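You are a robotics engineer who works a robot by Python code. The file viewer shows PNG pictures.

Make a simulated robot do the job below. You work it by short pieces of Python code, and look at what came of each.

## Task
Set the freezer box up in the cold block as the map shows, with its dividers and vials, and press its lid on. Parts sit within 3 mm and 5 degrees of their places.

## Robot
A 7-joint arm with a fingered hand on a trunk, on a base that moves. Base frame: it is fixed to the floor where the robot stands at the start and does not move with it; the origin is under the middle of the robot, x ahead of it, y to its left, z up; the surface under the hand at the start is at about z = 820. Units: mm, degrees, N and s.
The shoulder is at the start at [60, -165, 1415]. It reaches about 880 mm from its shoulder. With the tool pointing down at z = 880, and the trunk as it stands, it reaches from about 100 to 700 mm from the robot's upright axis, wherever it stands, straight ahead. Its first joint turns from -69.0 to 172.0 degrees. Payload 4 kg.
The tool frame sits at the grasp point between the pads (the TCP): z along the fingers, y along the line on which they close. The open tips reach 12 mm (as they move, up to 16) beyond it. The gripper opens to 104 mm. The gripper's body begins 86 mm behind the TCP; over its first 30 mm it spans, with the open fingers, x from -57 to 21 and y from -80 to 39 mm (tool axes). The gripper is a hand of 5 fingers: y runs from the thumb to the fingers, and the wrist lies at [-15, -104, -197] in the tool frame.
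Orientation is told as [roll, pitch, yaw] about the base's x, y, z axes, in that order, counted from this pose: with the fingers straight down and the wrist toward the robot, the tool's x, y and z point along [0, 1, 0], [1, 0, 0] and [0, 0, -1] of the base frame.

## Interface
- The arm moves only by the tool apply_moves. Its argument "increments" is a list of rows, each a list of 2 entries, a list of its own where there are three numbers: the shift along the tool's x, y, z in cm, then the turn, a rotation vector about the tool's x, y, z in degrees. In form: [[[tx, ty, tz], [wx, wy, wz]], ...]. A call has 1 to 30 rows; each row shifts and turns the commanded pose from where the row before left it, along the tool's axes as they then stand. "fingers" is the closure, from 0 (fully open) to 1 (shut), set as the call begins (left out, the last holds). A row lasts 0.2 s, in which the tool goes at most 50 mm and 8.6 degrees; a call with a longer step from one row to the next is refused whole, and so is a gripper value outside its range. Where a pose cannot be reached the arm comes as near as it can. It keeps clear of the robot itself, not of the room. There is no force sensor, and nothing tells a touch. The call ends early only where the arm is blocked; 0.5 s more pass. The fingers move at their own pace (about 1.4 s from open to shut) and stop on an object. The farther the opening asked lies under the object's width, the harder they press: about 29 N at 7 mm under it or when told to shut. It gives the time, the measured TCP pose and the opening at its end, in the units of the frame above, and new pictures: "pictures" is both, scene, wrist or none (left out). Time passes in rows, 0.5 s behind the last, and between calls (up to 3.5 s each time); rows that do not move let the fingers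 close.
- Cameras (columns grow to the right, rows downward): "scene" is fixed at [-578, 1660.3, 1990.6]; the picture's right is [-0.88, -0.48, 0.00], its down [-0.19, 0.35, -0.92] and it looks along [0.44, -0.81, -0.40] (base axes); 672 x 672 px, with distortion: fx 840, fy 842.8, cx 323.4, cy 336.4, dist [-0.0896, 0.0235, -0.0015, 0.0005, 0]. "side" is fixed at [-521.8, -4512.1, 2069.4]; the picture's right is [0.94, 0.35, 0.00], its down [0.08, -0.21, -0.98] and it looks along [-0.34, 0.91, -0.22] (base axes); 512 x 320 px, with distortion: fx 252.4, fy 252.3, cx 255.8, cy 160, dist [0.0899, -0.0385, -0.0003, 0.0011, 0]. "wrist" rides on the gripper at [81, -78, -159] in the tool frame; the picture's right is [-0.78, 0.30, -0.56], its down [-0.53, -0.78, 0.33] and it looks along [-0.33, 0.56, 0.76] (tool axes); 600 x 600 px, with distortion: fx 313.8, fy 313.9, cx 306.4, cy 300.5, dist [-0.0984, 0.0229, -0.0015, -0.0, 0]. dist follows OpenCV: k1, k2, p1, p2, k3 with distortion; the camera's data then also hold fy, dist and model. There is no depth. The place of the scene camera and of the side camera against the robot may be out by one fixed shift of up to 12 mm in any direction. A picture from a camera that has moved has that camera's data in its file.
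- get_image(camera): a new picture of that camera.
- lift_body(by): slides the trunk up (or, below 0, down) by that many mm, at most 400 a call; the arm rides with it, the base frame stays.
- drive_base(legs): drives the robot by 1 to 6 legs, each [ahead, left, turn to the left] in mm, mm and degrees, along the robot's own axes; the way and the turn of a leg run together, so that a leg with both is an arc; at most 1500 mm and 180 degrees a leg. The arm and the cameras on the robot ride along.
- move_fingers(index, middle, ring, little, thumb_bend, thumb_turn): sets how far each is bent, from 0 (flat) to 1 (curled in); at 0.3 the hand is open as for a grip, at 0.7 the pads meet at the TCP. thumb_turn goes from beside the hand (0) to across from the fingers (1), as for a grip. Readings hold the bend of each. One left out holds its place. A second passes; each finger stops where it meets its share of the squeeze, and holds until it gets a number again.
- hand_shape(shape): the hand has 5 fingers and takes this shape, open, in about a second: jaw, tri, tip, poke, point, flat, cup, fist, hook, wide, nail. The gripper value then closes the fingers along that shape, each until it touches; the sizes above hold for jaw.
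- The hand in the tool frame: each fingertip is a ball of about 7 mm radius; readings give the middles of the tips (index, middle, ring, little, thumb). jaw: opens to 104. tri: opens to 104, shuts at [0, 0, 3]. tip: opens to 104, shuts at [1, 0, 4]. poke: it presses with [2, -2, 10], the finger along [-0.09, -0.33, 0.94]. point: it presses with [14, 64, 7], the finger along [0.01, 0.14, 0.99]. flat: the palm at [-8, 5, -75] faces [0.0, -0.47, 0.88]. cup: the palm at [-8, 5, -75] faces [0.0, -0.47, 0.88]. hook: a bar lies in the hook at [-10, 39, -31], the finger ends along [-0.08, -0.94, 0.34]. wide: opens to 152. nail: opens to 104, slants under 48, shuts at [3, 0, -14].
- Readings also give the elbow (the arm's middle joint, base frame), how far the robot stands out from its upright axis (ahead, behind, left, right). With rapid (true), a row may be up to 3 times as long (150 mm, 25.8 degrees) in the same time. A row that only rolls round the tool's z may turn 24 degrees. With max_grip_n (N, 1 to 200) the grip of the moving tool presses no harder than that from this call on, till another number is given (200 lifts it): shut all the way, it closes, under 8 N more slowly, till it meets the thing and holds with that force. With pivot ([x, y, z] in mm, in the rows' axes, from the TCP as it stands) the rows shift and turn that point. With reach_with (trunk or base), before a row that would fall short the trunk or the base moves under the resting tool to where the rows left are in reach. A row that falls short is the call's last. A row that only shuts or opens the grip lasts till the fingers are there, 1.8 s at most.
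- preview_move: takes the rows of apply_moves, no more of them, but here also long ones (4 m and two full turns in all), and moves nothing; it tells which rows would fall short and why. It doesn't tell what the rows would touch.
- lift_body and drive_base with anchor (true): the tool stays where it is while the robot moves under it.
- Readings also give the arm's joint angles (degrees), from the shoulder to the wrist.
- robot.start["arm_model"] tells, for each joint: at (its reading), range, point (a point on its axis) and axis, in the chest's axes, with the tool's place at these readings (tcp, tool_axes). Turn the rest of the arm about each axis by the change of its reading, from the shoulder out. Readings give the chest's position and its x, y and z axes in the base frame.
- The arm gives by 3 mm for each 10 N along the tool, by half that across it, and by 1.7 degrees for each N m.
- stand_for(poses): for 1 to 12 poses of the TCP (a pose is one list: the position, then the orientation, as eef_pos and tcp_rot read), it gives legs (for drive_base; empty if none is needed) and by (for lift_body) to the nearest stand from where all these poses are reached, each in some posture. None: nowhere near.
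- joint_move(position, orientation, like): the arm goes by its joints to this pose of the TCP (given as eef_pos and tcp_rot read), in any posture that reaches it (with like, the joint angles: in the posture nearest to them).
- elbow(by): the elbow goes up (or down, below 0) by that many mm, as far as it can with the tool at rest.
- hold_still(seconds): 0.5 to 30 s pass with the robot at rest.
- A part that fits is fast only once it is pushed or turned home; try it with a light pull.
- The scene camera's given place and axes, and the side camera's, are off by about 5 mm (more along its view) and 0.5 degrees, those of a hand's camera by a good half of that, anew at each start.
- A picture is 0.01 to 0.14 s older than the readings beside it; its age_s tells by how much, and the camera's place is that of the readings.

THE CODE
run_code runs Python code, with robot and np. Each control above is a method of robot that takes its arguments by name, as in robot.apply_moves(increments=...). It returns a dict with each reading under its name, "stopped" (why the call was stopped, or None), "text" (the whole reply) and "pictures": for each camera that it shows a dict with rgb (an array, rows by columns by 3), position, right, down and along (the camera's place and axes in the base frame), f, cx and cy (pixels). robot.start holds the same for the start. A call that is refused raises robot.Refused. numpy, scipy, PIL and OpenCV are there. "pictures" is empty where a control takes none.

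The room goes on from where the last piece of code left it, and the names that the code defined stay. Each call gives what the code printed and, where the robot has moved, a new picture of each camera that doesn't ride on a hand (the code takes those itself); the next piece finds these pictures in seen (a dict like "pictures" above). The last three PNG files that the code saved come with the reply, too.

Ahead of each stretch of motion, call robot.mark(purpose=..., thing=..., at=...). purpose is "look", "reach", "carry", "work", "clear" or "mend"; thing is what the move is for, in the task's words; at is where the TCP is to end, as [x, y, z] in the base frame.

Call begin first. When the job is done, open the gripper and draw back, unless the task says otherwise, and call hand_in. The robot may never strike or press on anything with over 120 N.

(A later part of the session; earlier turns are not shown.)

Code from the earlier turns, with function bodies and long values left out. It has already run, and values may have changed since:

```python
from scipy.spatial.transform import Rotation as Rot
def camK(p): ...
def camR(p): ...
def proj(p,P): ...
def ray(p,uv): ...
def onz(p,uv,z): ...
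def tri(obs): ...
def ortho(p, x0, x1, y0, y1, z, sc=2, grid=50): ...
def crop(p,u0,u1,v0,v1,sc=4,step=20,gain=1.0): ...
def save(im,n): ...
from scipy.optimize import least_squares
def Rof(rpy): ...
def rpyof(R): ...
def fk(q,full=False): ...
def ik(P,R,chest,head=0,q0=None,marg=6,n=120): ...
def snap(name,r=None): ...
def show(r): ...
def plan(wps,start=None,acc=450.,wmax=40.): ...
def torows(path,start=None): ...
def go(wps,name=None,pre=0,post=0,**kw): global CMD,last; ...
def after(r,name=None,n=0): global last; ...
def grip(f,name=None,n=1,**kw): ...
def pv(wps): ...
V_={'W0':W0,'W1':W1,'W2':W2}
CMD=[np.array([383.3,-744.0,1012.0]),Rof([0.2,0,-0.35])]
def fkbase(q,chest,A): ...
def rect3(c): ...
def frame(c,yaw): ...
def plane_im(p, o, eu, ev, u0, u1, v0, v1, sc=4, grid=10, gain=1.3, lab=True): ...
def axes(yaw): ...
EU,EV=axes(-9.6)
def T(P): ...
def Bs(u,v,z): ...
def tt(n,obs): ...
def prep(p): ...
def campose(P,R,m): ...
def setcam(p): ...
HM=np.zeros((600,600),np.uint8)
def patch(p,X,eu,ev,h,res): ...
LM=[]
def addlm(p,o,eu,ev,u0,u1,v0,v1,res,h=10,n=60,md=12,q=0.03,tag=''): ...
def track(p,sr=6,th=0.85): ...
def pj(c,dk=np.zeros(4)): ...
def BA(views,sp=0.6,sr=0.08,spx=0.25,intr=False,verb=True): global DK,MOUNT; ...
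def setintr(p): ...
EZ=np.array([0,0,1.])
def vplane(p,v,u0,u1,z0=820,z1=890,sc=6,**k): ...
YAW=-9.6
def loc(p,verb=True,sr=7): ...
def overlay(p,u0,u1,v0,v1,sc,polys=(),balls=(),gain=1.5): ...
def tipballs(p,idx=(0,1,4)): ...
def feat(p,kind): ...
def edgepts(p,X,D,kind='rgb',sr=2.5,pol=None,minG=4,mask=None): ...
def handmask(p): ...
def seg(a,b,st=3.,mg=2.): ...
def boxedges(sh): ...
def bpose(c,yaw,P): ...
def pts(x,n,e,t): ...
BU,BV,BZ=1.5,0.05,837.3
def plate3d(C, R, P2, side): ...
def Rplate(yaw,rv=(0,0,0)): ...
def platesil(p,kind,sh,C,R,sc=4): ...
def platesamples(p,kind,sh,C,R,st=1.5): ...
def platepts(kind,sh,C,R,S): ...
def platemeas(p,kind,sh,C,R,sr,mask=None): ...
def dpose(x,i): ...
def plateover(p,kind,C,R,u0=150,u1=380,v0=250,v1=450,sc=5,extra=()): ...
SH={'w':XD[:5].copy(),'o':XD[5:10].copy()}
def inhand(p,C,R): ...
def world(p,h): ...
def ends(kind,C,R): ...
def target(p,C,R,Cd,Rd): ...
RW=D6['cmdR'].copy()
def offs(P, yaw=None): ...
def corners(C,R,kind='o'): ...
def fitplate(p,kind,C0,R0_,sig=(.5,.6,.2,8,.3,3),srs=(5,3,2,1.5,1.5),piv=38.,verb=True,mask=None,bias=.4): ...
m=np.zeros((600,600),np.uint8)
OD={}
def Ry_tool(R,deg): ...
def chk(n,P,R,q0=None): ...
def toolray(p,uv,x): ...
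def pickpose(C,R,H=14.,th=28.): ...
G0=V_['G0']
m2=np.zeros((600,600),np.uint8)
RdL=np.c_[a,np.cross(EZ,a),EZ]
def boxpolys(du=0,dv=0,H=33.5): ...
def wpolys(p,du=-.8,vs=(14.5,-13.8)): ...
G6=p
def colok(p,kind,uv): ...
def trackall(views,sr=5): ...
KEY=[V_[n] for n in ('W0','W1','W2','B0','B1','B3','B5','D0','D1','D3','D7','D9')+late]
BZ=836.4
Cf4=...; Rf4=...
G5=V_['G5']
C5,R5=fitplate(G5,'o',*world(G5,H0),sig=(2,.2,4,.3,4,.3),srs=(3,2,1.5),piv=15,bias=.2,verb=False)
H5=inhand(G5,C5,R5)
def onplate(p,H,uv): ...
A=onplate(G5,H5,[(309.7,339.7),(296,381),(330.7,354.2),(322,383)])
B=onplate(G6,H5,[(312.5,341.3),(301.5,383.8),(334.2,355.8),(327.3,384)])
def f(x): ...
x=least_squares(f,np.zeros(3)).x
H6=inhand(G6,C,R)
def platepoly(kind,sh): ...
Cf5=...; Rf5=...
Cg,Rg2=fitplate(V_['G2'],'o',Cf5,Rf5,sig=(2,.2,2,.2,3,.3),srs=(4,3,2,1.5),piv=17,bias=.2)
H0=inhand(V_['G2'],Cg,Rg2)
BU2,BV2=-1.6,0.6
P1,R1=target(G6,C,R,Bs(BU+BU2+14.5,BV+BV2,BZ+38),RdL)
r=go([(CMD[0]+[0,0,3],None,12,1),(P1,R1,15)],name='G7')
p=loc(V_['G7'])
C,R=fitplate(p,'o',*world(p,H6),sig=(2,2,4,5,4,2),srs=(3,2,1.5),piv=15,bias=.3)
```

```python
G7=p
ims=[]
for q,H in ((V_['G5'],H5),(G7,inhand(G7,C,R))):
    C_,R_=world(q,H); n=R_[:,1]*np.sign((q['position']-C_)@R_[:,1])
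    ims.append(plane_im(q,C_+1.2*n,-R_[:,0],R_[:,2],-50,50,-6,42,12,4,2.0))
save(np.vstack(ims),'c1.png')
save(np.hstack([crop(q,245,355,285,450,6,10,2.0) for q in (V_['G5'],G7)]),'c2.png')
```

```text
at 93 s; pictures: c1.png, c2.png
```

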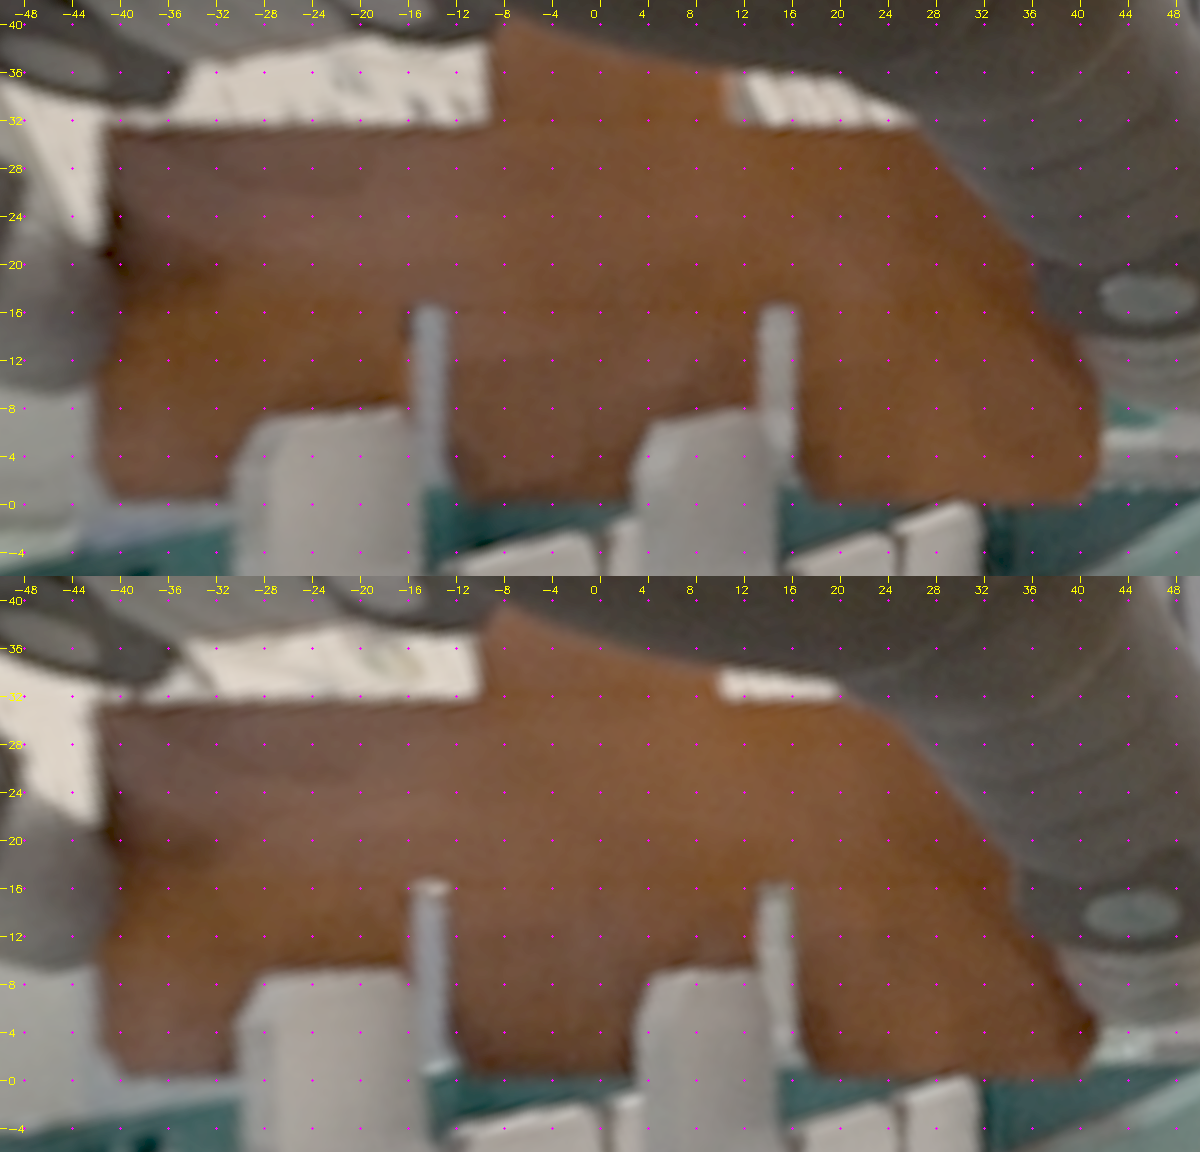

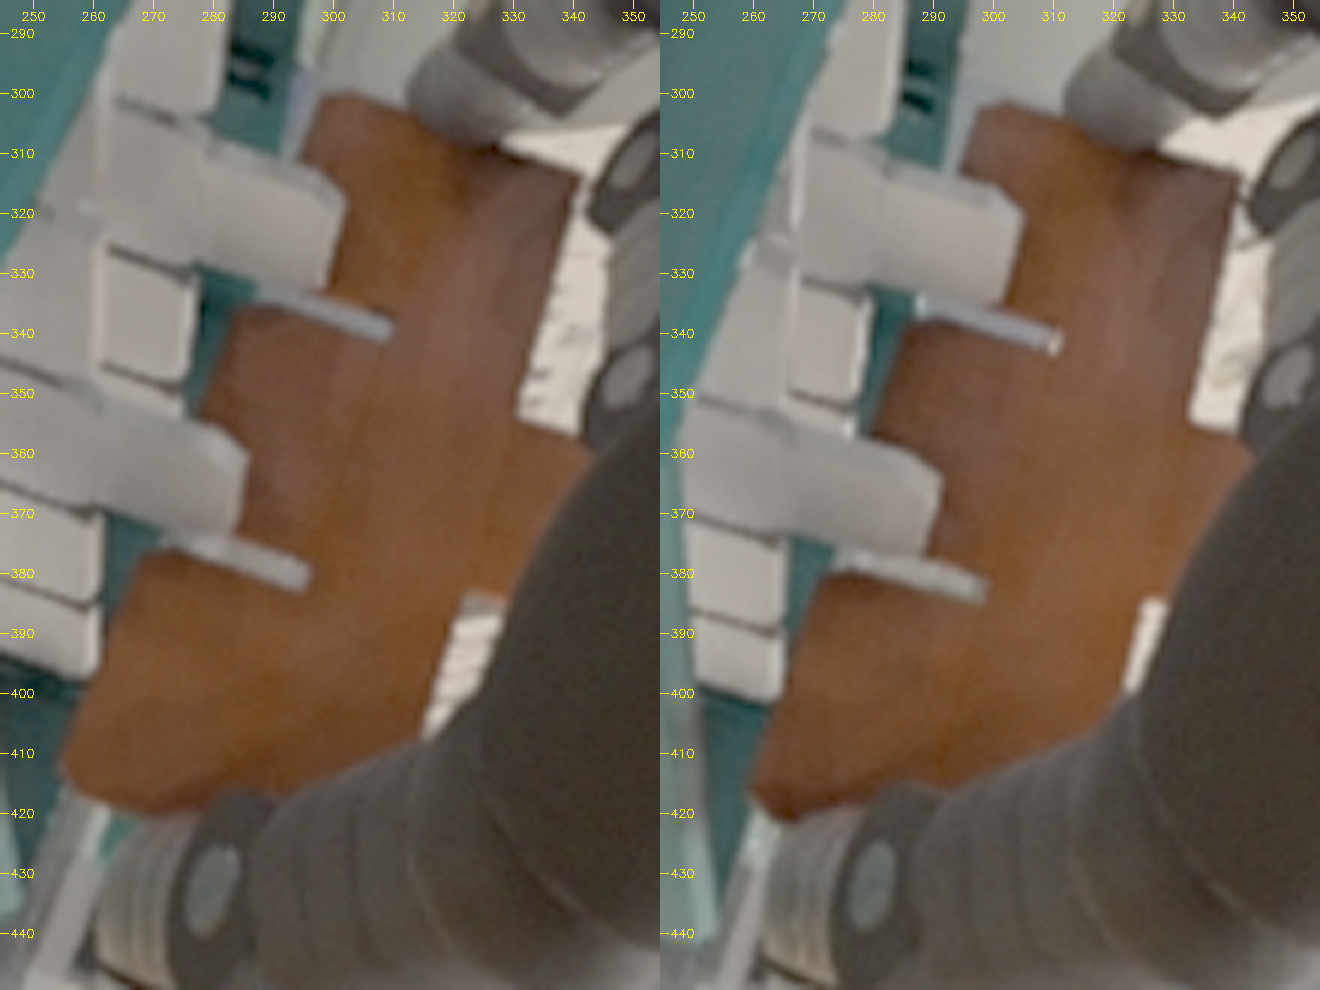

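```python
H7=inhand(G7,C,R)
Rt=Rot.from_rotvec(np.radians(0.5)*EV).as_matrix()@RdL
P1,R1=target(G7,C,R,Bs(BU+BU2+14.5,BV+BV2,BZ+35.3),Rt); print(P1-CMD[0],rpyof(R1))
wp=[(P1,R1,10,0.5),(P1+[0,0,-6.6],R1,12)]
pv(wp)
r=go(wp,name='G8'); p=loc(V_['G8']); print(r['fingertips'],r['joint angles'])
C,R=world(p,H7); print(ends('o',C,R)-[0,0,BZ])
n=R[:,1]*np.sign((p['position']-C)@R[:,1])
save(plane_im(p,C+1.2*n,-R[:,0],R[:,2],-55,55,-6,42,11,4,2.0),'c1.png')
save(plateover(p,'o',C,R,240,360,280,450,6),'c2.png')
```

```text
[ 0.81  0.56 -1.12] [-64.02  -2.49  -8.92]
10 every row is in reach
fingertips at the last pose, as now bent (base frame): [[468.0, -386.0, 881.0], [427.0, -327.0, 913.0], [422.0, -327.0, 931.0], [422.0, -327.0, 943.0], [377.0, -370.0, 877.0]]
G8 rows 10 t 95.3 stop None cmd [ 423.94 -375.74  880.76] meas-cmd [-0.24  1.44 -1.76] [-0.1  -0.1   0.12] grip 82.7
   !! ["joints allow a turn about the tool's z of: [50.0, -90.0]"]
  loc G8 134 med 0.05 d [ 0.4  -0.17  0.04  0.02  0.04 -0.04] sd [0.06 0.17 0.08] TCP [ 10.61   2.1  880.01] [-64.02  -2.65  -8.83] off [-0.04  0.93 -0.75]
[[-0.3, 45.2, 4.8], [-9.0, -1.7, -57.7], [-24.2, -6.2, -65.1], [-35.8, -6.3, -69.1], [-0.2, -47.4, 2.2]] [-6.3, 4.1, -49.6, 97.0, -72.5, -106.5, 24.4]
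[[ 12.92 -41.09  28.03]
 [ 12.74   0.81  28.14]
 [ 12.57  42.71  28.25]
 [ 13.03   0.73  60.14]]
at 95 s; pictures: scene, side, c1.png, c2.png
```

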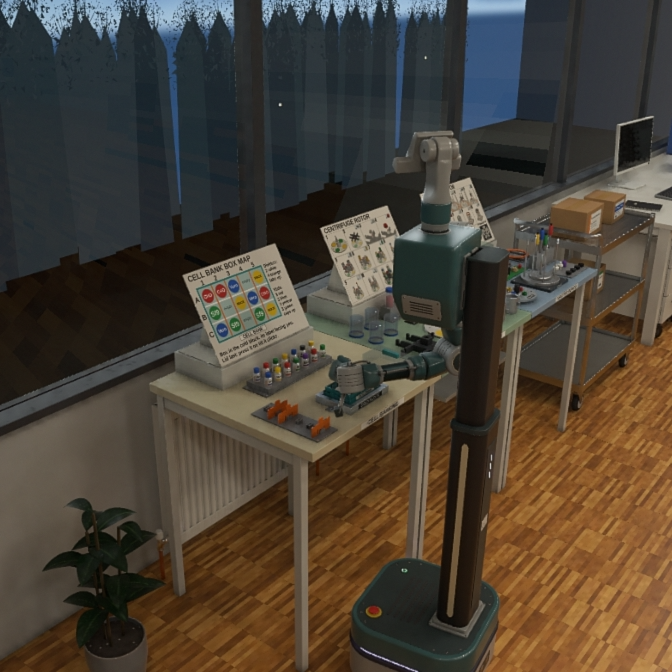

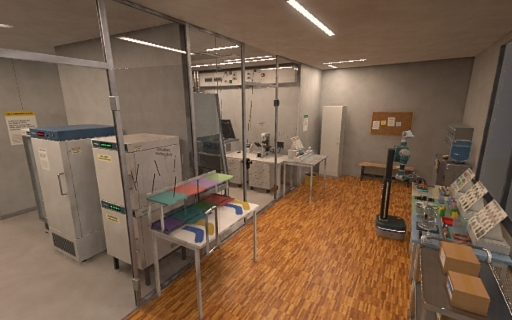

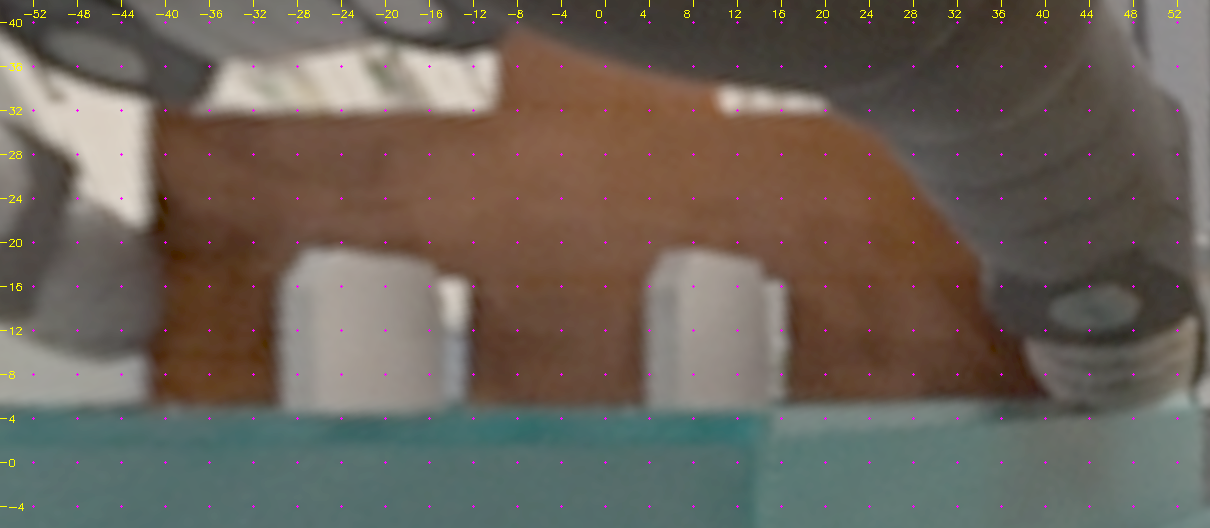

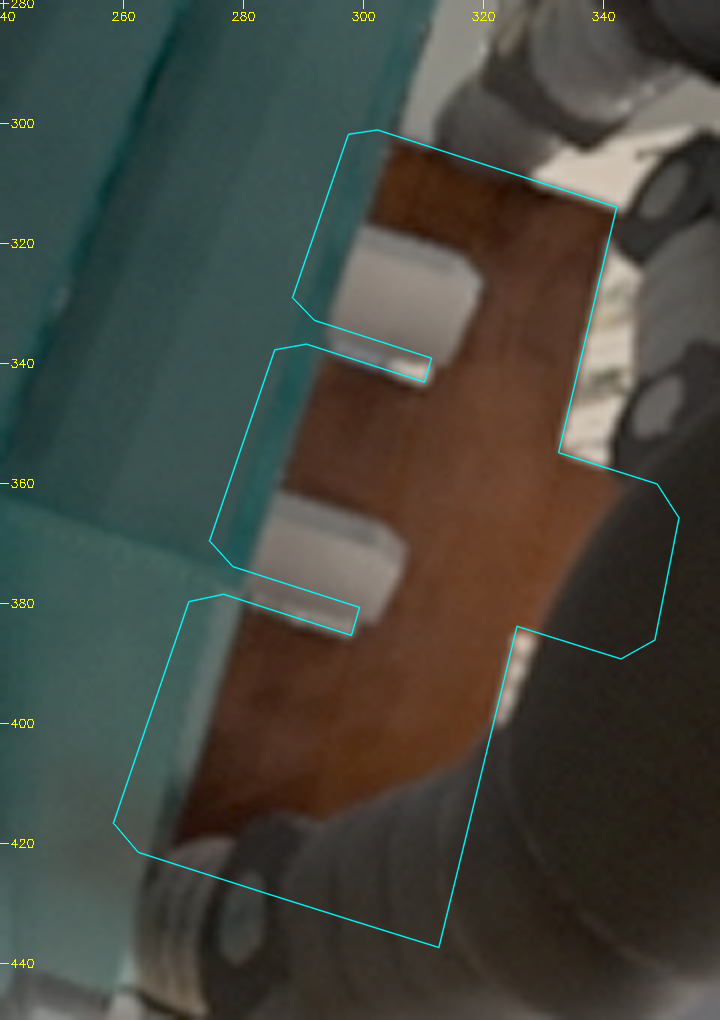

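```python
r=grip(0.12,name='G9',n=2); p=loc(V_['G9']); print(r['fingertips'])
save(plane_im(p,Bs(BU+BU2+13.3,BV+BV2,BZ),-EV,EZ,-55,55,24,72,11,4,2.0),'c1.png')
```

```text
G9 rows 2 t 97.0 stop None cmd [ 423.94 -375.74  880.76] meas-cmd [-0.04  1.64 -1.66] [ 0.2  -0.14  0.13] grip 93.8
   !! ["joints allow a turn about the tool's z of: [50.0, -90.0]"]
  loc G9 134 med 0.05 d [ 0.46 -0.13 -0.13 -0.07  0.05 -0.04] sd [0.06 0.17 0.08] TCP [ 10.34   2.28 879.89] [-63.98  -2.67  -8.82] off [ 0.18  1.16 -0.87]
[[-1.0, 53.2, 4.7], [-8.7, -3.6, -47.2], [-26.0, -6.2, -57.2], [-37.1, -7.1, -63.4], [0.0, -52.2, 3.0]]
at 97 s; pictures: scene, side, c1.png
```

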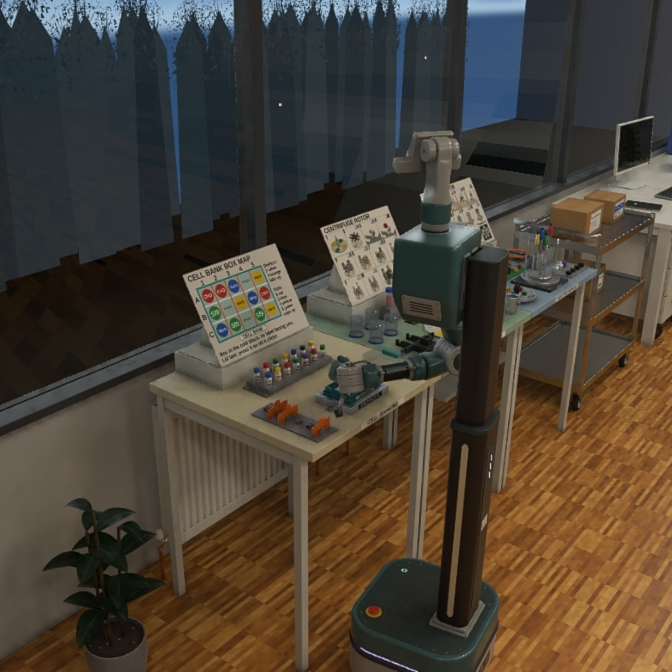

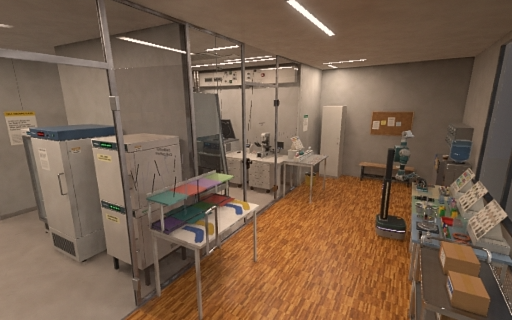

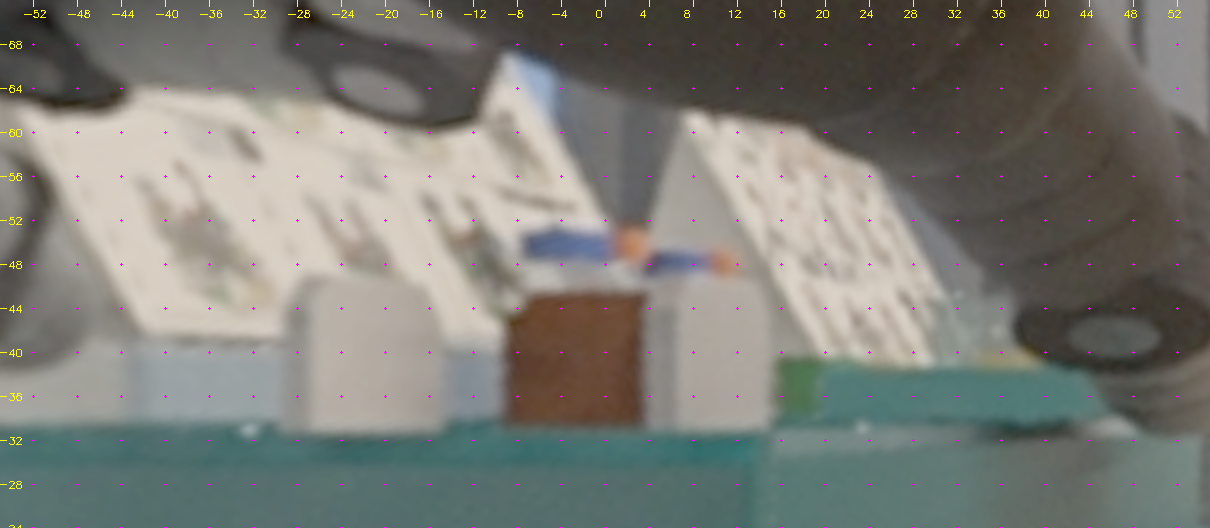

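```python
robot.mark(purpose='clear',thing='orange divider',at=Bs(-45,-10,935).tolist())
wp=[(CMD[0]+[0,0,35],None,110,16),(Bs(-45,-10,935),RW,200)]
pv(wp)
r=go(wp,name='H0'); p=loc(V_['H0'])
r=robot.hand_shape(shape='tri'); print(r['fingertips'])
save(plane_im(p,Bs(BU+BU2,BV+BV2,BZ+32),EU,EV,-85,85,-55,55,7),'c1.png')
save(p['rgb'],'w.png')
for n_,i in (('o3',4),('o4',5)):
    C,R=OD[n_]; C=C-[0,0,1]
    C,R=fitplate([V_[k] for k in ('E1','E4','E0','G0','F0','H0')],'o',C,R,sig=(1,1,.5,.5,.1,.5),srs=(2.5,1.5),piv=20,mask=HM,verb=False); OD[n_]=(C,R); print(n_,T(C),T(C+38*R[:,2]))
C,R=OD['o1']
C,R=fitplate([V_[k] for k in ('G0','G1','G3','H0')],'o',C-[0,0,1],R,sig=(2,1,.3,2,.1,3),srs=(4,2.5,1.5),piv=20,mask=HM); print('o1',T(C),T(C+38*R[:,2]),ends('o',C,R)); OD['o1']=(C,R)
```

```text
13 every row is in reach
fingertips at the last pose, as now bent (base frame): [[473.0, -325.0, 934.0], [412.0, -324.0, 981.0], [408.0, -339.0, 991.0], [404.0, -351.0, 997.0], [369.0, -309.0, 928.0]]
H0 rows 13 t 99.9 stop None cmd [ 421.24 -317.96  935.  ] meas-cmd [-0.94  0.56 -1.8 ] [-0.01 -0.12 -0.18] grip 93.8
   !! ["joints allow a turn about the tool's z of: [30.0, -320.0]"]
  loc H0 193 med 0.03 d [-0.18  0.12  1.45 -0.33  0.11  0.17] sd [0.07 0.08 0.11] TCP [-45.41 -10.98 935.05] [-0.49 -3.82 -7.92] off [-0.9   0.57  0.05]
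[[8.9, 57.3, 2.2], [-10.2, 54.3, 3.2], [-24.9, -6.5, -55.6], [-36.2, -7.9, -61.7], [0.1, -58.5, 1.9]]
o3 [-230.98   54.56  825.67] [-231.01   54.7   863.67]
o4 [-231.     94.62  825.73] [-231.06   94.79  863.73]
  plate n 446 rms 0.34 d [-1.99  0.28  0.02 -1.11 -0.01  2.46  0.39] sd [0.17 0.03 0.29 0.15 0.1  0.07 0.05]
o1 [-233.17  -65.72  825.74] [-233.22  -64.92  863.73] [[-276.53  -67.6   825.73]
 [-234.67  -65.77  825.74]
 [-192.81  -63.95  825.76]
 [-234.72  -65.1   857.73]]
at 101 s; pictures: scene, side, c1.png, w.png
```

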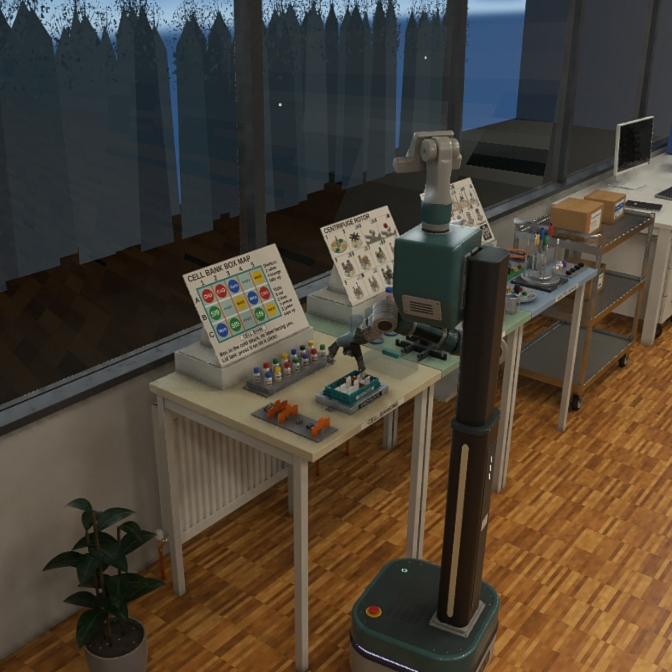

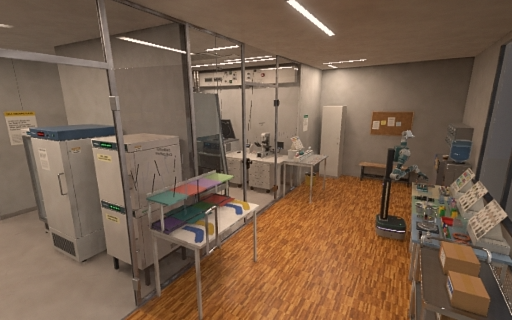

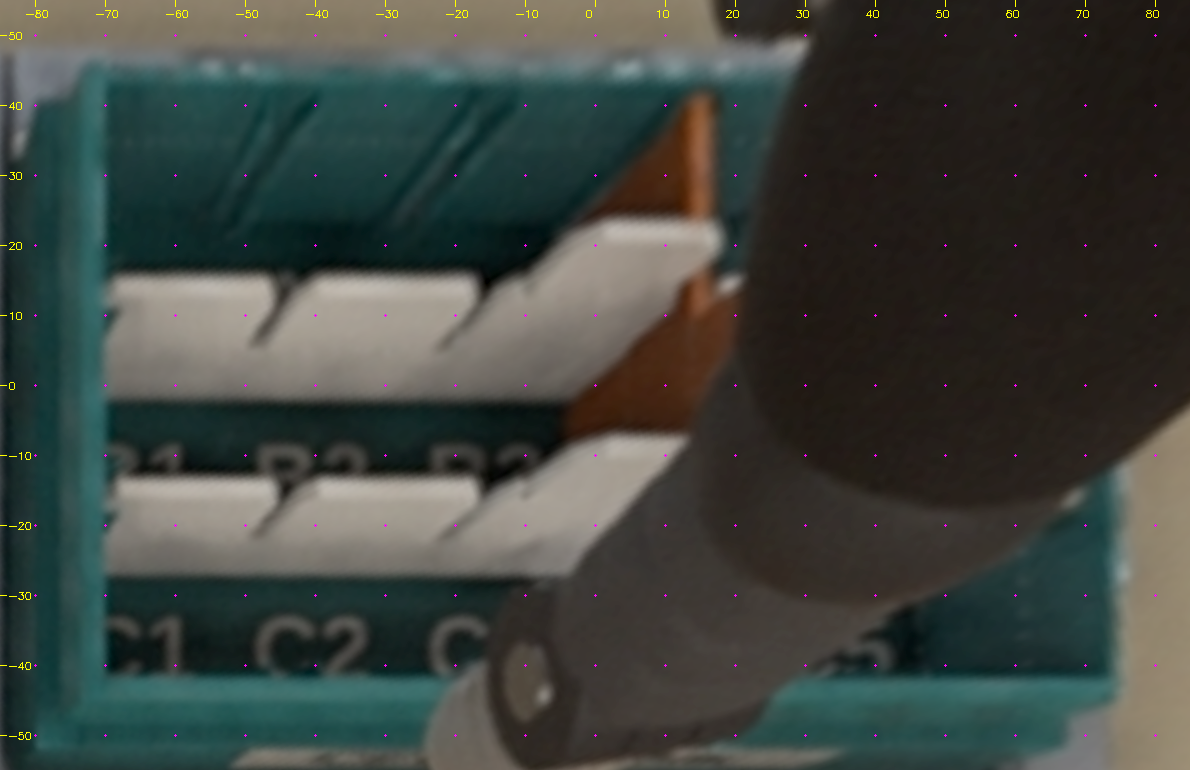

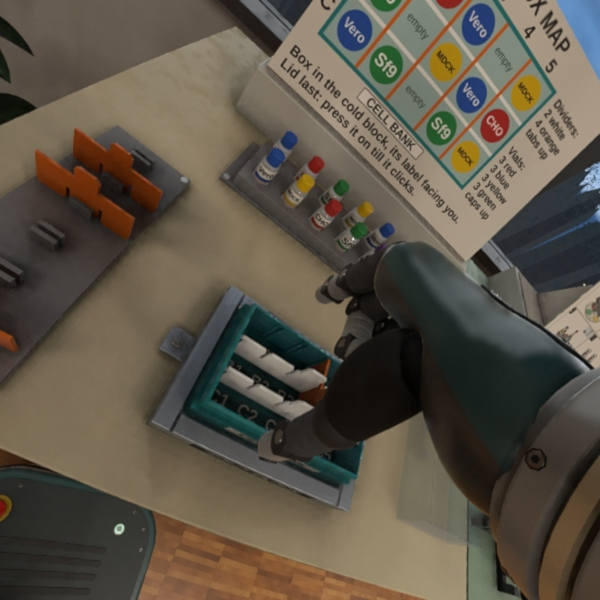

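```python
BU,BV=0.15,0.55
for n_ in V_:
    if n_ not in [k['name'] for k in KEY] and n_ not in ('G7','G8','G9','H0'): loc(V_[n_],verb=False)
for n_ in ('G6','G8','G9','H0'): V_[n_]['contact']=True
def offs(P,yaw=None,pitchfree=False):
    ps=[p for p in V_.values() if 'cmd' in p and 'P' in p and not p.get('contact') and abs(rpyof(p['cmdR'])[0])<10]
    w=np.array([np.exp(-np.sum((p['cmd']-P)**2)/2/70**2-(0 if yaw is None else (rpyof(p['cmdR'])[2]-yaw)**2/2/25**2))+1e-4 for p in ps])
    return (w[:,None]*np.array([p['P']-p['cmd'] for p in ps])).sum(0)/w.sum()
def reach_orange(n_,tag,first=None,yawadd=0):
    C,R=OD[n_]; G=C+40*R[:,2]+[0,0,4.0]
    Rg=Rot.from_euler('z',yawadd,degrees=True).as_matrix()@RW
    robot.mark(purpose='reach',thing='orange divider',at=G.tolist())
    Gc=G-offs(G,YAW)
    wp=([first] if first else [])+[(Gc+[0,0,50]+8*EU,Rg,230,22),(Gc+[0,0,14],Rg,110,5),(Gc,Rg,50)]
    r=go(wp,name=tag+'a',**({} if first else dict(fingers=0.82))); p=loc(V_[tag+'a']); print(r['fingertips'])
    t=[R.T@(p['P']+p['R']@p['tips'][i]-C) for i in (0,1,4)]; print('tips in plate frame',np.round(t,1).tolist())
    return p,np.array(t)
def pinch_orange(n_,tag):
    r=grip(1.0,name=tag+'b',max_grip_n=13); p=loc(V_[tag+'b']); p['contact']=True; print(r['fingertips'])
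    C,R=fitplate(p,'o',*OD[n_],sig=(1,1.5,.1,3,.1,2)); print(ends('o',C,R))
    save(plateover(p,'o',C,R,190,370,290,430,6),'c1.png')
    return p,inhand(p,C,R)
p,t=reach_orange('o3','I')
if abs(t[0,0]+t[1,0])/2<1.3 and 38<t[:2,2].mean()<41.3: p,H0=pinch_orange('o3','I')
```

```text
Ia rows 10 t 103.3 stop None cmd [ 516.76 -146.81  869.78] meas-cmd [ 0.14  0.81 -2.28] [-0.15 -0.4  -0.18] grip 17.6
   !! ["joints allow a turn about the tool's z of: [20.0, -260.0]"]
  loc Ia 161 med 0.03 d [-0.36 -0.43  0.95 -0.05  0.05  0.05] sd [0.14 0.14 0.11] TCP [-230.07   56.6   868.92] [-0.32 -3.97 -8.06] off [ 1.02  0.22 -0.86]
[[9.3, 16.6, 3.4], [-8.7, 16.1, 3.6], [-24.9, -6.5, -54.6], [-36.2, -7.9, -61.7], [-0.2, -16.8, 2.9]]
tips in plate frame [[-8.8, 18.4, 41.0], [9.2, 18.5, 40.9], [1.6, -14.6, 39.1]]
Ib rows 1 t 104.8 stop None cmd [ 516.76 -146.81  869.78] meas-cmd [ 0.04  0.91 -2.08] [-0.11 -0.11 -0.18] grip 0.0
   !! ["joints allow a turn about the tool's z of: [20.0, -260.0]"]
  loc Ib 161 med 0.03 d [-0.44 -0.38  0.96 -0.04 -0.04  0.04] sd [0.14 0.14 0.11] TCP [-230.19   56.38  869.09] [-0.27 -3.95 -8.08] off [ 0.81  0.38 -0.69]
[[7.5, 3.8, 3.7], [-9.4, 4.0, 3.5], [-24.9, -6.8, -60.4], [-37.0, -6.7, -66.4], [-0.4, -6.6, 2.6]]
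  plate n 68 rms 0.36 d [ 0.85  1.11  0.01 -1.26  0.01  2.02 -0.03] sd [0.19 0.2  0.1  0.57 0.1  0.18 0.25]
[[-272.14   52.92  825.68]
 [-230.27   54.27  825.69]
 [-188.39   55.62  825.7 ]
 [-230.3    55.1   857.68]]
at 105 s; pictures: scene, side, c1.png
```

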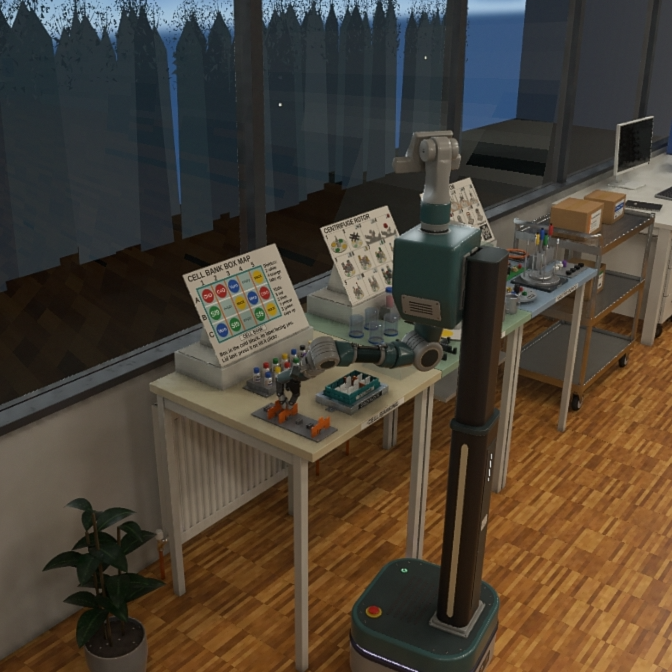

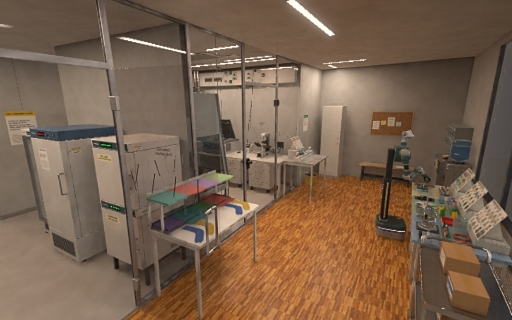

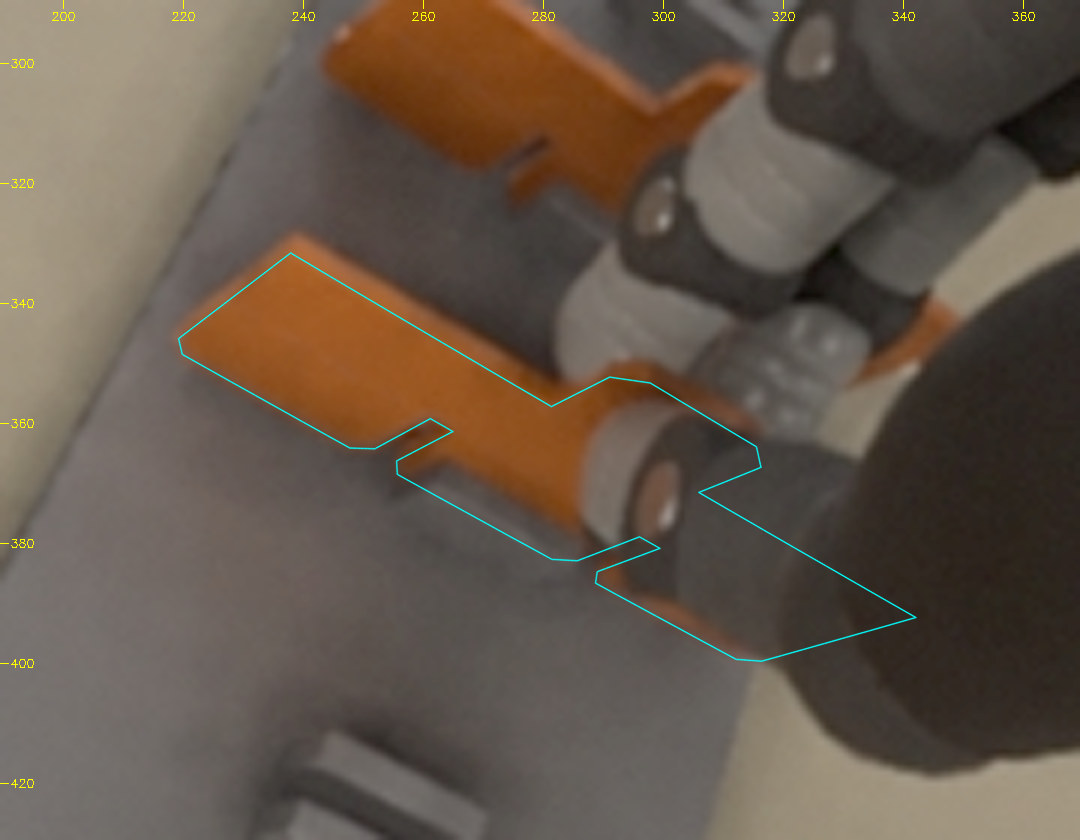

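```python
Rdo=Rplate(YAW-0.04+90)
def boxref(p,verb=True):
    out=[]
    for v in (14.5,-14.5):
        C_,R_=fitplate(p,'w',Bs(BU,BV+v,BZ),Rplate(YAW-.04),sig=(1.5,1,.2,.7,.1,.5),srs=(3,2,1.5),piv=20,verb=False,mask=HM); out.append(ends('w',C_,R_)[:3,:2]-[0,v])
    if verb: print('  whites',np.round(out,2).tolist())
    return np.array(out)
def carry_orange(p,H0,u,h,tag,off=np.array([1.5,1.2,-0.5])):
    C,R=world(p,H0)
    P1,R1=target(p,C,R,Bs(BU+u,BV,BZ+h),Rdo); P1=P1-(off-(p['P']-p['cmd']))
    robot.mark(purpose='carry',thing='orange divider',at=(P1+[0,0,-h]).tolist())
    c=CMD[0]; top=BZ+60+44
    wp=[(c+[0,0,18],None,70,5),(np.r_[c[:2],top],None,160,25),(np.r_[P1[:2],max(top,P1[2]+12)],R1,220,12),(P1,R1,80)]
    r=go(wp,name=tag+'c'); q=loc(V_[tag+'c']); print(r['fingertips'],r['joint angles'])
    C,R=fitplate(q,'o',*world(q,H0),sig=(.7,.6,.2,6,.4,4),srs=(6,4,3,2,1.5)); print(ends('o',C,R)-[0,0,BZ]); boxref(q)
    save(plateover(q,'o',C,R,190,370,290,430,6),'c1.png')
    save(plane_im(q,Bs(BU,BV,BZ+32),EU,EV,-80,80,-50,50,7),'c2.png')
    return q,C,R
q,C,R=carry_orange(p,H0,-14.5,50,'I')
```

```text
Ic rows 18 t 109.0 stop None cmd [ 425.1  -350.71  930.33] meas-cmd [1.1  2.31 0.27] [-0.23 -0.37  0.28] grip 0.0
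   !! ["joints allow a turn about the tool's z of: [160.0, -230.0]"]
  loc Ic 27 med 0.19 d [ 0.14 -1.21 -0.49  0.09 -0.05 -0.14] sd [0.13 0.13 0.2 ] TCP [-14.4    0.37 930.75] [-0.65 -5.25 80.28] off [1.27 0.85 0.42]
[[8.6, 3.7, 3.9], [-9.4, 4.0, 3.5], [-25.2, -3.5, -65.5], [-37.3, -5.3, -70.9], [-0.6, -8.4, 3.2]] [22.4, 63.6, -57.8, 125.0, 73.7, -42.9, -36.0]
  plate n 79 rms 0.48 d [-0.6  -0.27  0.01  0.24  0.12  2.88  0.2 ] sd [0.19 0.2  0.2  0.54 0.34 0.31 0.23]
[[-11.62 -42.39  50.73]
 [-13.86  -0.55  50.93]
 [-16.1   41.29  51.13]
 [-13.84  -0.7   82.93]]
  whites [[[-70.91, 0.11], [-0.24, -0.14], [70.44, -0.39]], [[-70.46, 0.28], [0.21, -0.0], [70.88, -0.28]]]
at 109 s; pictures: scene, side, c1.png, c2.png
```

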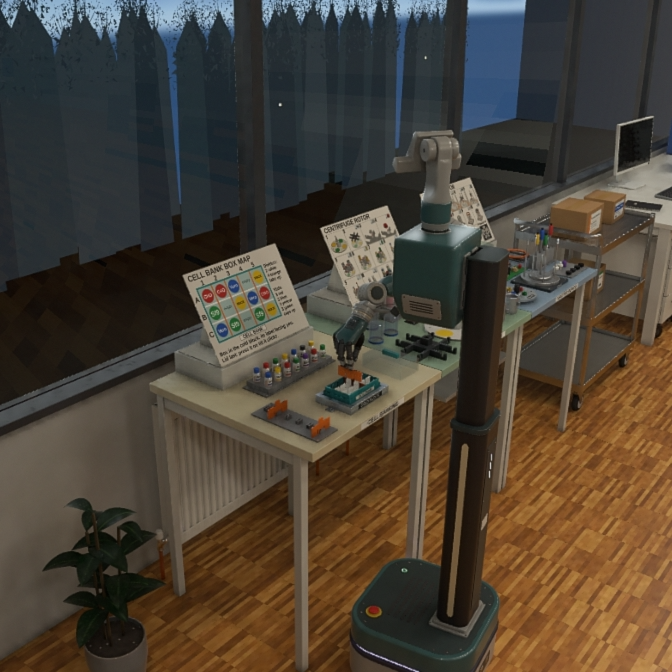

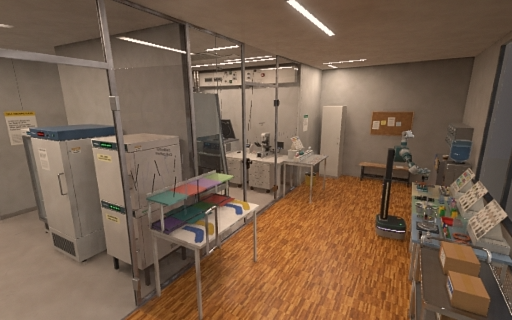

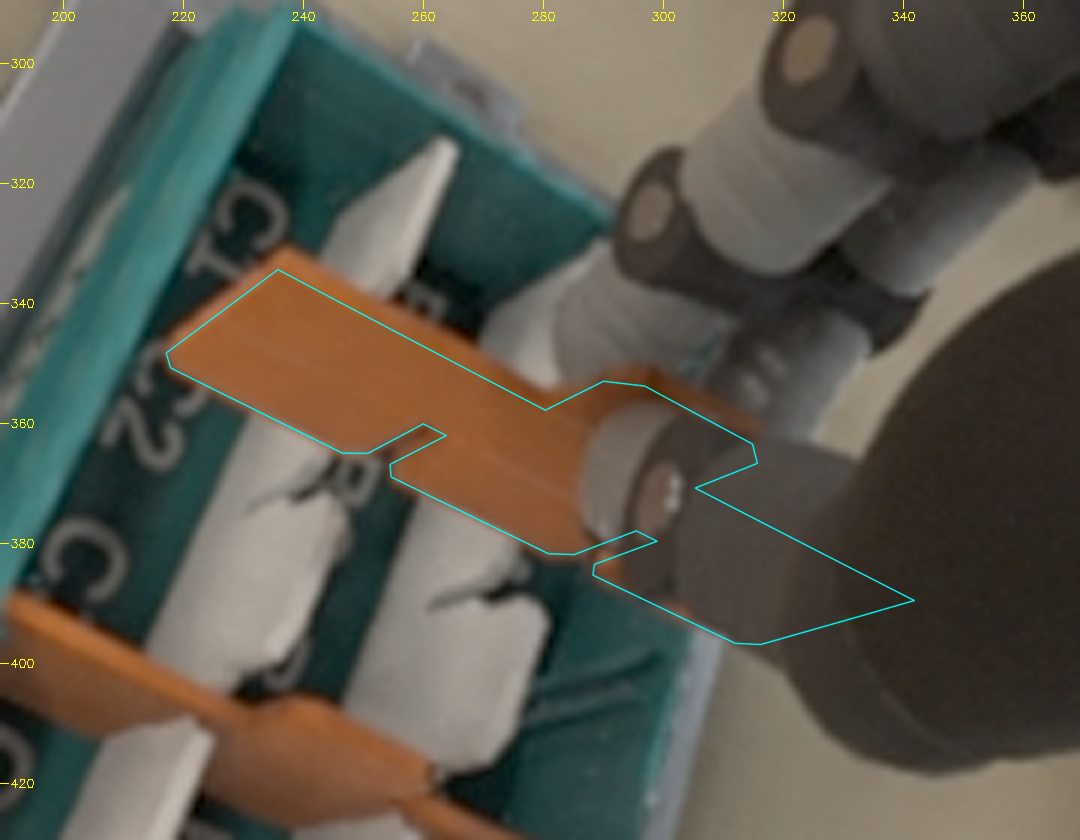

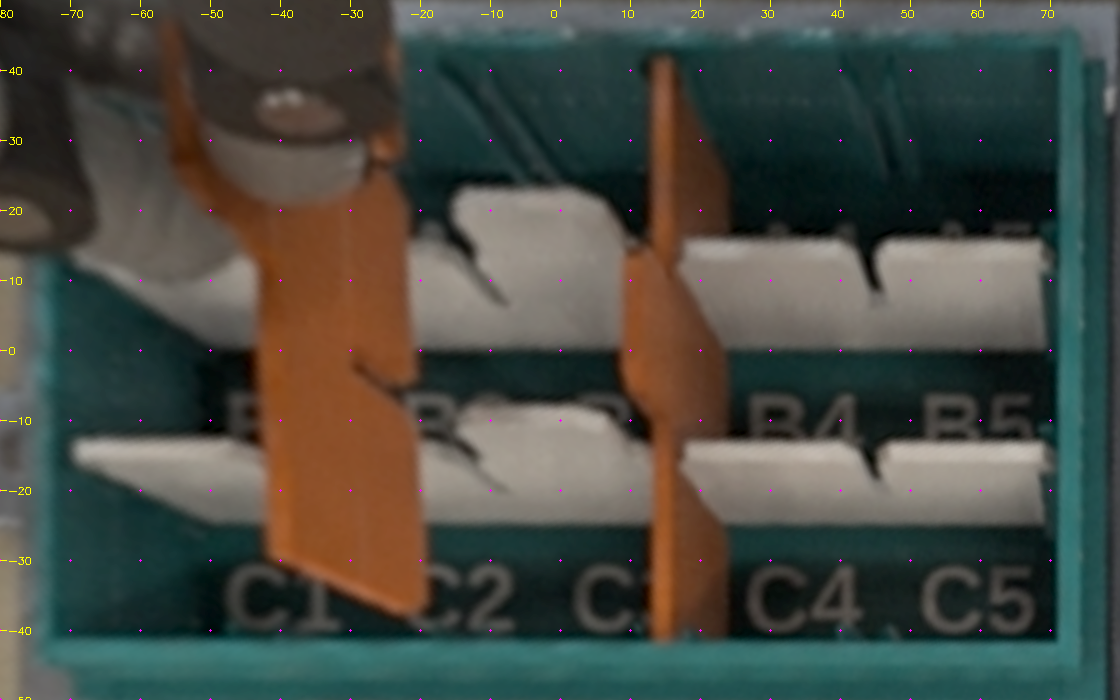

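```python
Rdo=Rplate(YAW-0.2+90)
def insert_orange(q,C,R,u,tag,stop=36.5):
    H1=inhand(q,C,R)
    if C[2]-BZ>stop+3:
        P1,R1=target(q,C,R,Bs(BU+u,BV,BZ+stop),Rdo)
        r=go([(P1+[0,0,(C[2]-BZ-stop)*.7],R1,40,2),(P1,R1,40)],name=tag+'d'); q=loc(V_[tag+'d'])
        C,R=fitplate(q,'o',*world(q,H1),sig=(.5,.4,.2,2,.3,2),srs=(4,3,2,1.5)); e=ends('o',C,R)-[u,0,BZ]; print(e); w=boxref(q)
        save(plateover(q,'o',C,R,190,370,290,430,6),'c1.png')
        if np.abs(e[:3,0]).max()>1.6 or abs(e[1,1])>1.2 or np.abs(w[:,1]).max()>.9: print('HOLD'); return q,C,R,False
        H1=inhand(q,C,R)
    h=C[2]-BZ
    P1,R1=target(q,C,R,Bs(BU+u,BV,BZ+min(h-1,35.3)),Rdo); z0=min(h-1,35.3)
    r=go([(P1,R1,14,.5),(P1+[0,0,27-z0],R1,18,1),(P1+[0,0,-z0-1.0],R1,35)],name=tag+'e'); q=loc(V_[tag+'e']); q['contact']=True; print(r['fingertips'])
    C,R=fitplate(q,'o',*world(q,H1),sig=(.5,.4,.7,2,.7,2),srs=(4,3,2,1.5)); print(ends('o',C,R)-[u,0,BZ])
    save(plateover(q,'o',C,R,190,370,290,430,6),'c2.png')
    return q,C,R,True
q,C,R,ok=insert_orange(q,C,R,-14.4,'I')
```

```text
Id rows 4 t 110.2 stop None cmd [ 425.97 -350.31  915.89] meas-cmd [-0.07  2.01  0.01] [-0.13 -0.05  0.09] grip 0.1
   !! ["joints allow a turn about the tool's z of: [160.0, -230.0]"]
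  loc Id 25 med 0.14 d [-0.43  0.26 -0.26  0.06 -0.04 -0.08] sd [0.12 0.12 0.19] TCP [-15.18   0.02 916.08] [-0.03 -5.1  76.92] off [0.19 1.28 0.19]
  plate n 78 rms 0.51 d [-0.15  0.23  0.06  0.73  0.2   0.58  0.53] sd [0.19 0.2  0.19 0.52 0.28 0.29 0.23]
[[ -0.65 -43.58  36.74]
 [ -0.9   -1.68  36.34]
 [ -1.14  40.21  35.94]
 [ -0.53  -1.38  68.33]]
  whites [[[-70.89, -0.33], [-0.22, -0.35], [70.46, -0.36]], [[-70.43, 0.13], [0.24, -0.17], [70.91, -0.47]]]
HOLD
at 110 s; pictures: scene, side, c1.png
```

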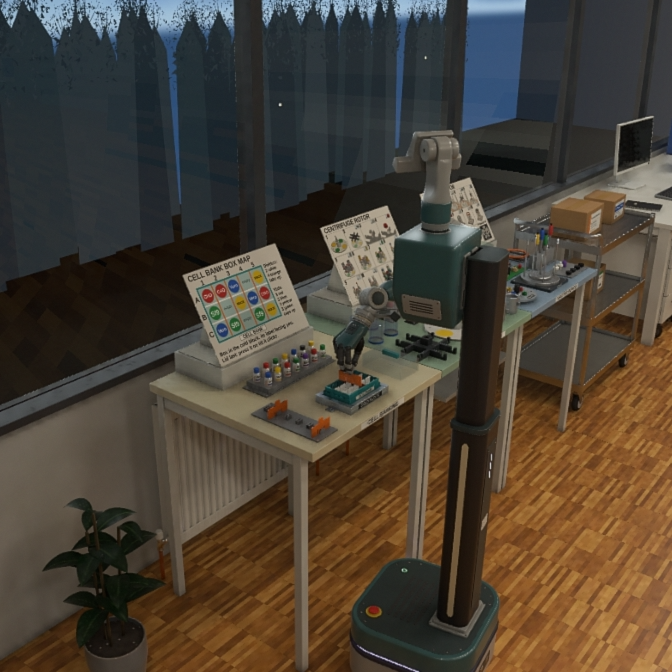

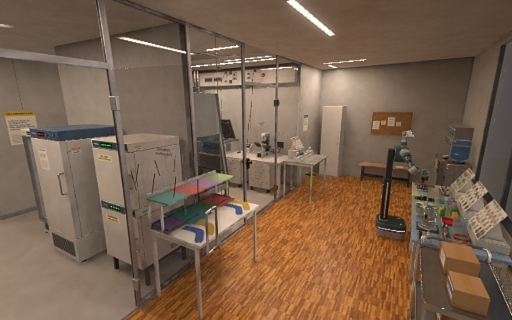

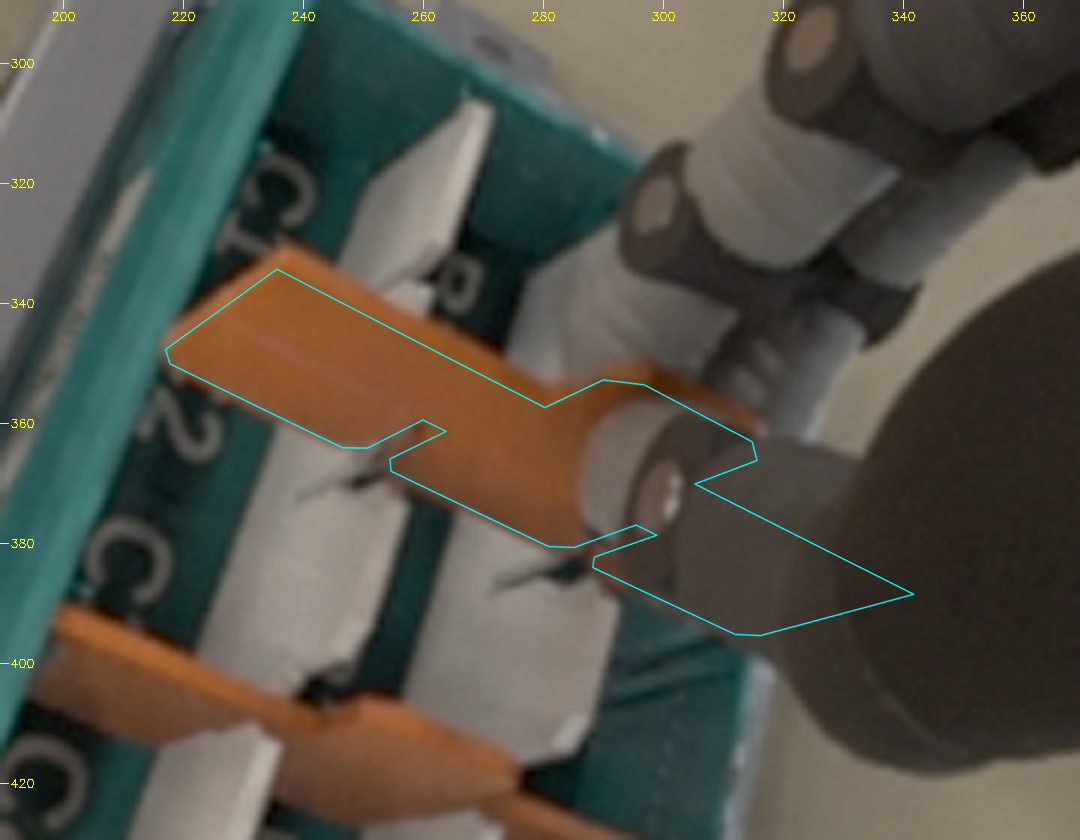

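```python
def finish_orange(q,C,R,u,tag,dv=0.):
    H1=inhand(q,C,R); h=C[2]-BZ; z0=min(h-.5,35.3)
    P1,R1=target(q,C,R,Bs(BU+u,BV+dv,BZ+z0),Rdo)
    r=go([(P1,R1,14,.5),(P1+[0,0,27-z0],R1,18,1),(P1+[0,0,-z0-1.0],R1,35)],name=tag+'e'); q=loc(V_[tag+'e']); q['contact']=True; print(r['fingertips'])
    C,R=fitplate(q,'o',*world(q,H1),sig=(.5,.4,.7,2,.7,2),srs=(4,3,2,1.5)); print(ends('o',C,R)-[u,0,BZ])
    save(plateover(q,'o',C,R,190,370,290,430,6),'c2.png')
    return q,C,R
H1=inhand(q,C,R)
P1,R1=target(q,C,R,Bs(BU-14.4,BV-.2,BZ+35.2),Rdo)
r=go([(P1,R1,14)],name='Id2'); q=loc(V_['Id2'])
C,R=fitplate(q,'o',*world(q,H1),sig=(.3,.3,.2,1,.3,1),srs=(3,2,1.5)); e=ends('o',C,R)-[-14.4,0,BZ]; print(e); w=boxref(q)
save(plane_im(q,Bs(BU,BV,BZ+34),EU,EV,-45,25,-50,20,12,5),'c1.png')
dv=w[:,1,1].mean()
if np.abs(e[:3,0]).max()<1.2 and abs(e[1,1]-dv)<0.8: q,C,R=finish_orange(q,C,R,-14.4,'I',dv)
```

```text
Id2 rows 3 t 111.3 stop None cmd [ 426.96 -350.9   914.76] meas-cmd [0.14 3.2  0.64] [-0.16 -0.26 -0.14] grip 0.1
   !! ["joints allow a turn about the tool's z of: [160.0, -230.0]"]
  loc Id2 23 med 0.11 d [ 0.31 -0.6  -0.86  0.08 -0.04 -0.07] sd [0.12 0.12 0.19] TCP [-15.28   2.06 914.57] [-0.82 -4.51 76.24] off [ 1.22  1.62 -0.19]
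  plate n 79 rms 0.51 d [-0.01  0.05  0.05 -0.28  0.13 -0.03  0.37] sd [0.16 0.17 0.19 0.44 0.28 0.29 0.2 ]
[[ -0.71 -41.09  34.82]
 [ -0.38   0.81  34.87]
 [ -0.05  42.71  34.92]
 [ -0.53   0.78  66.87]]
  whites [[[-68.85, -0.35], [1.83, -0.39], [72.5, -0.44]], [[-70.53, 0.13], [0.15, -0.18], [70.82, -0.49]]]
at 111 s; pictures: scene, side, c1.png
```

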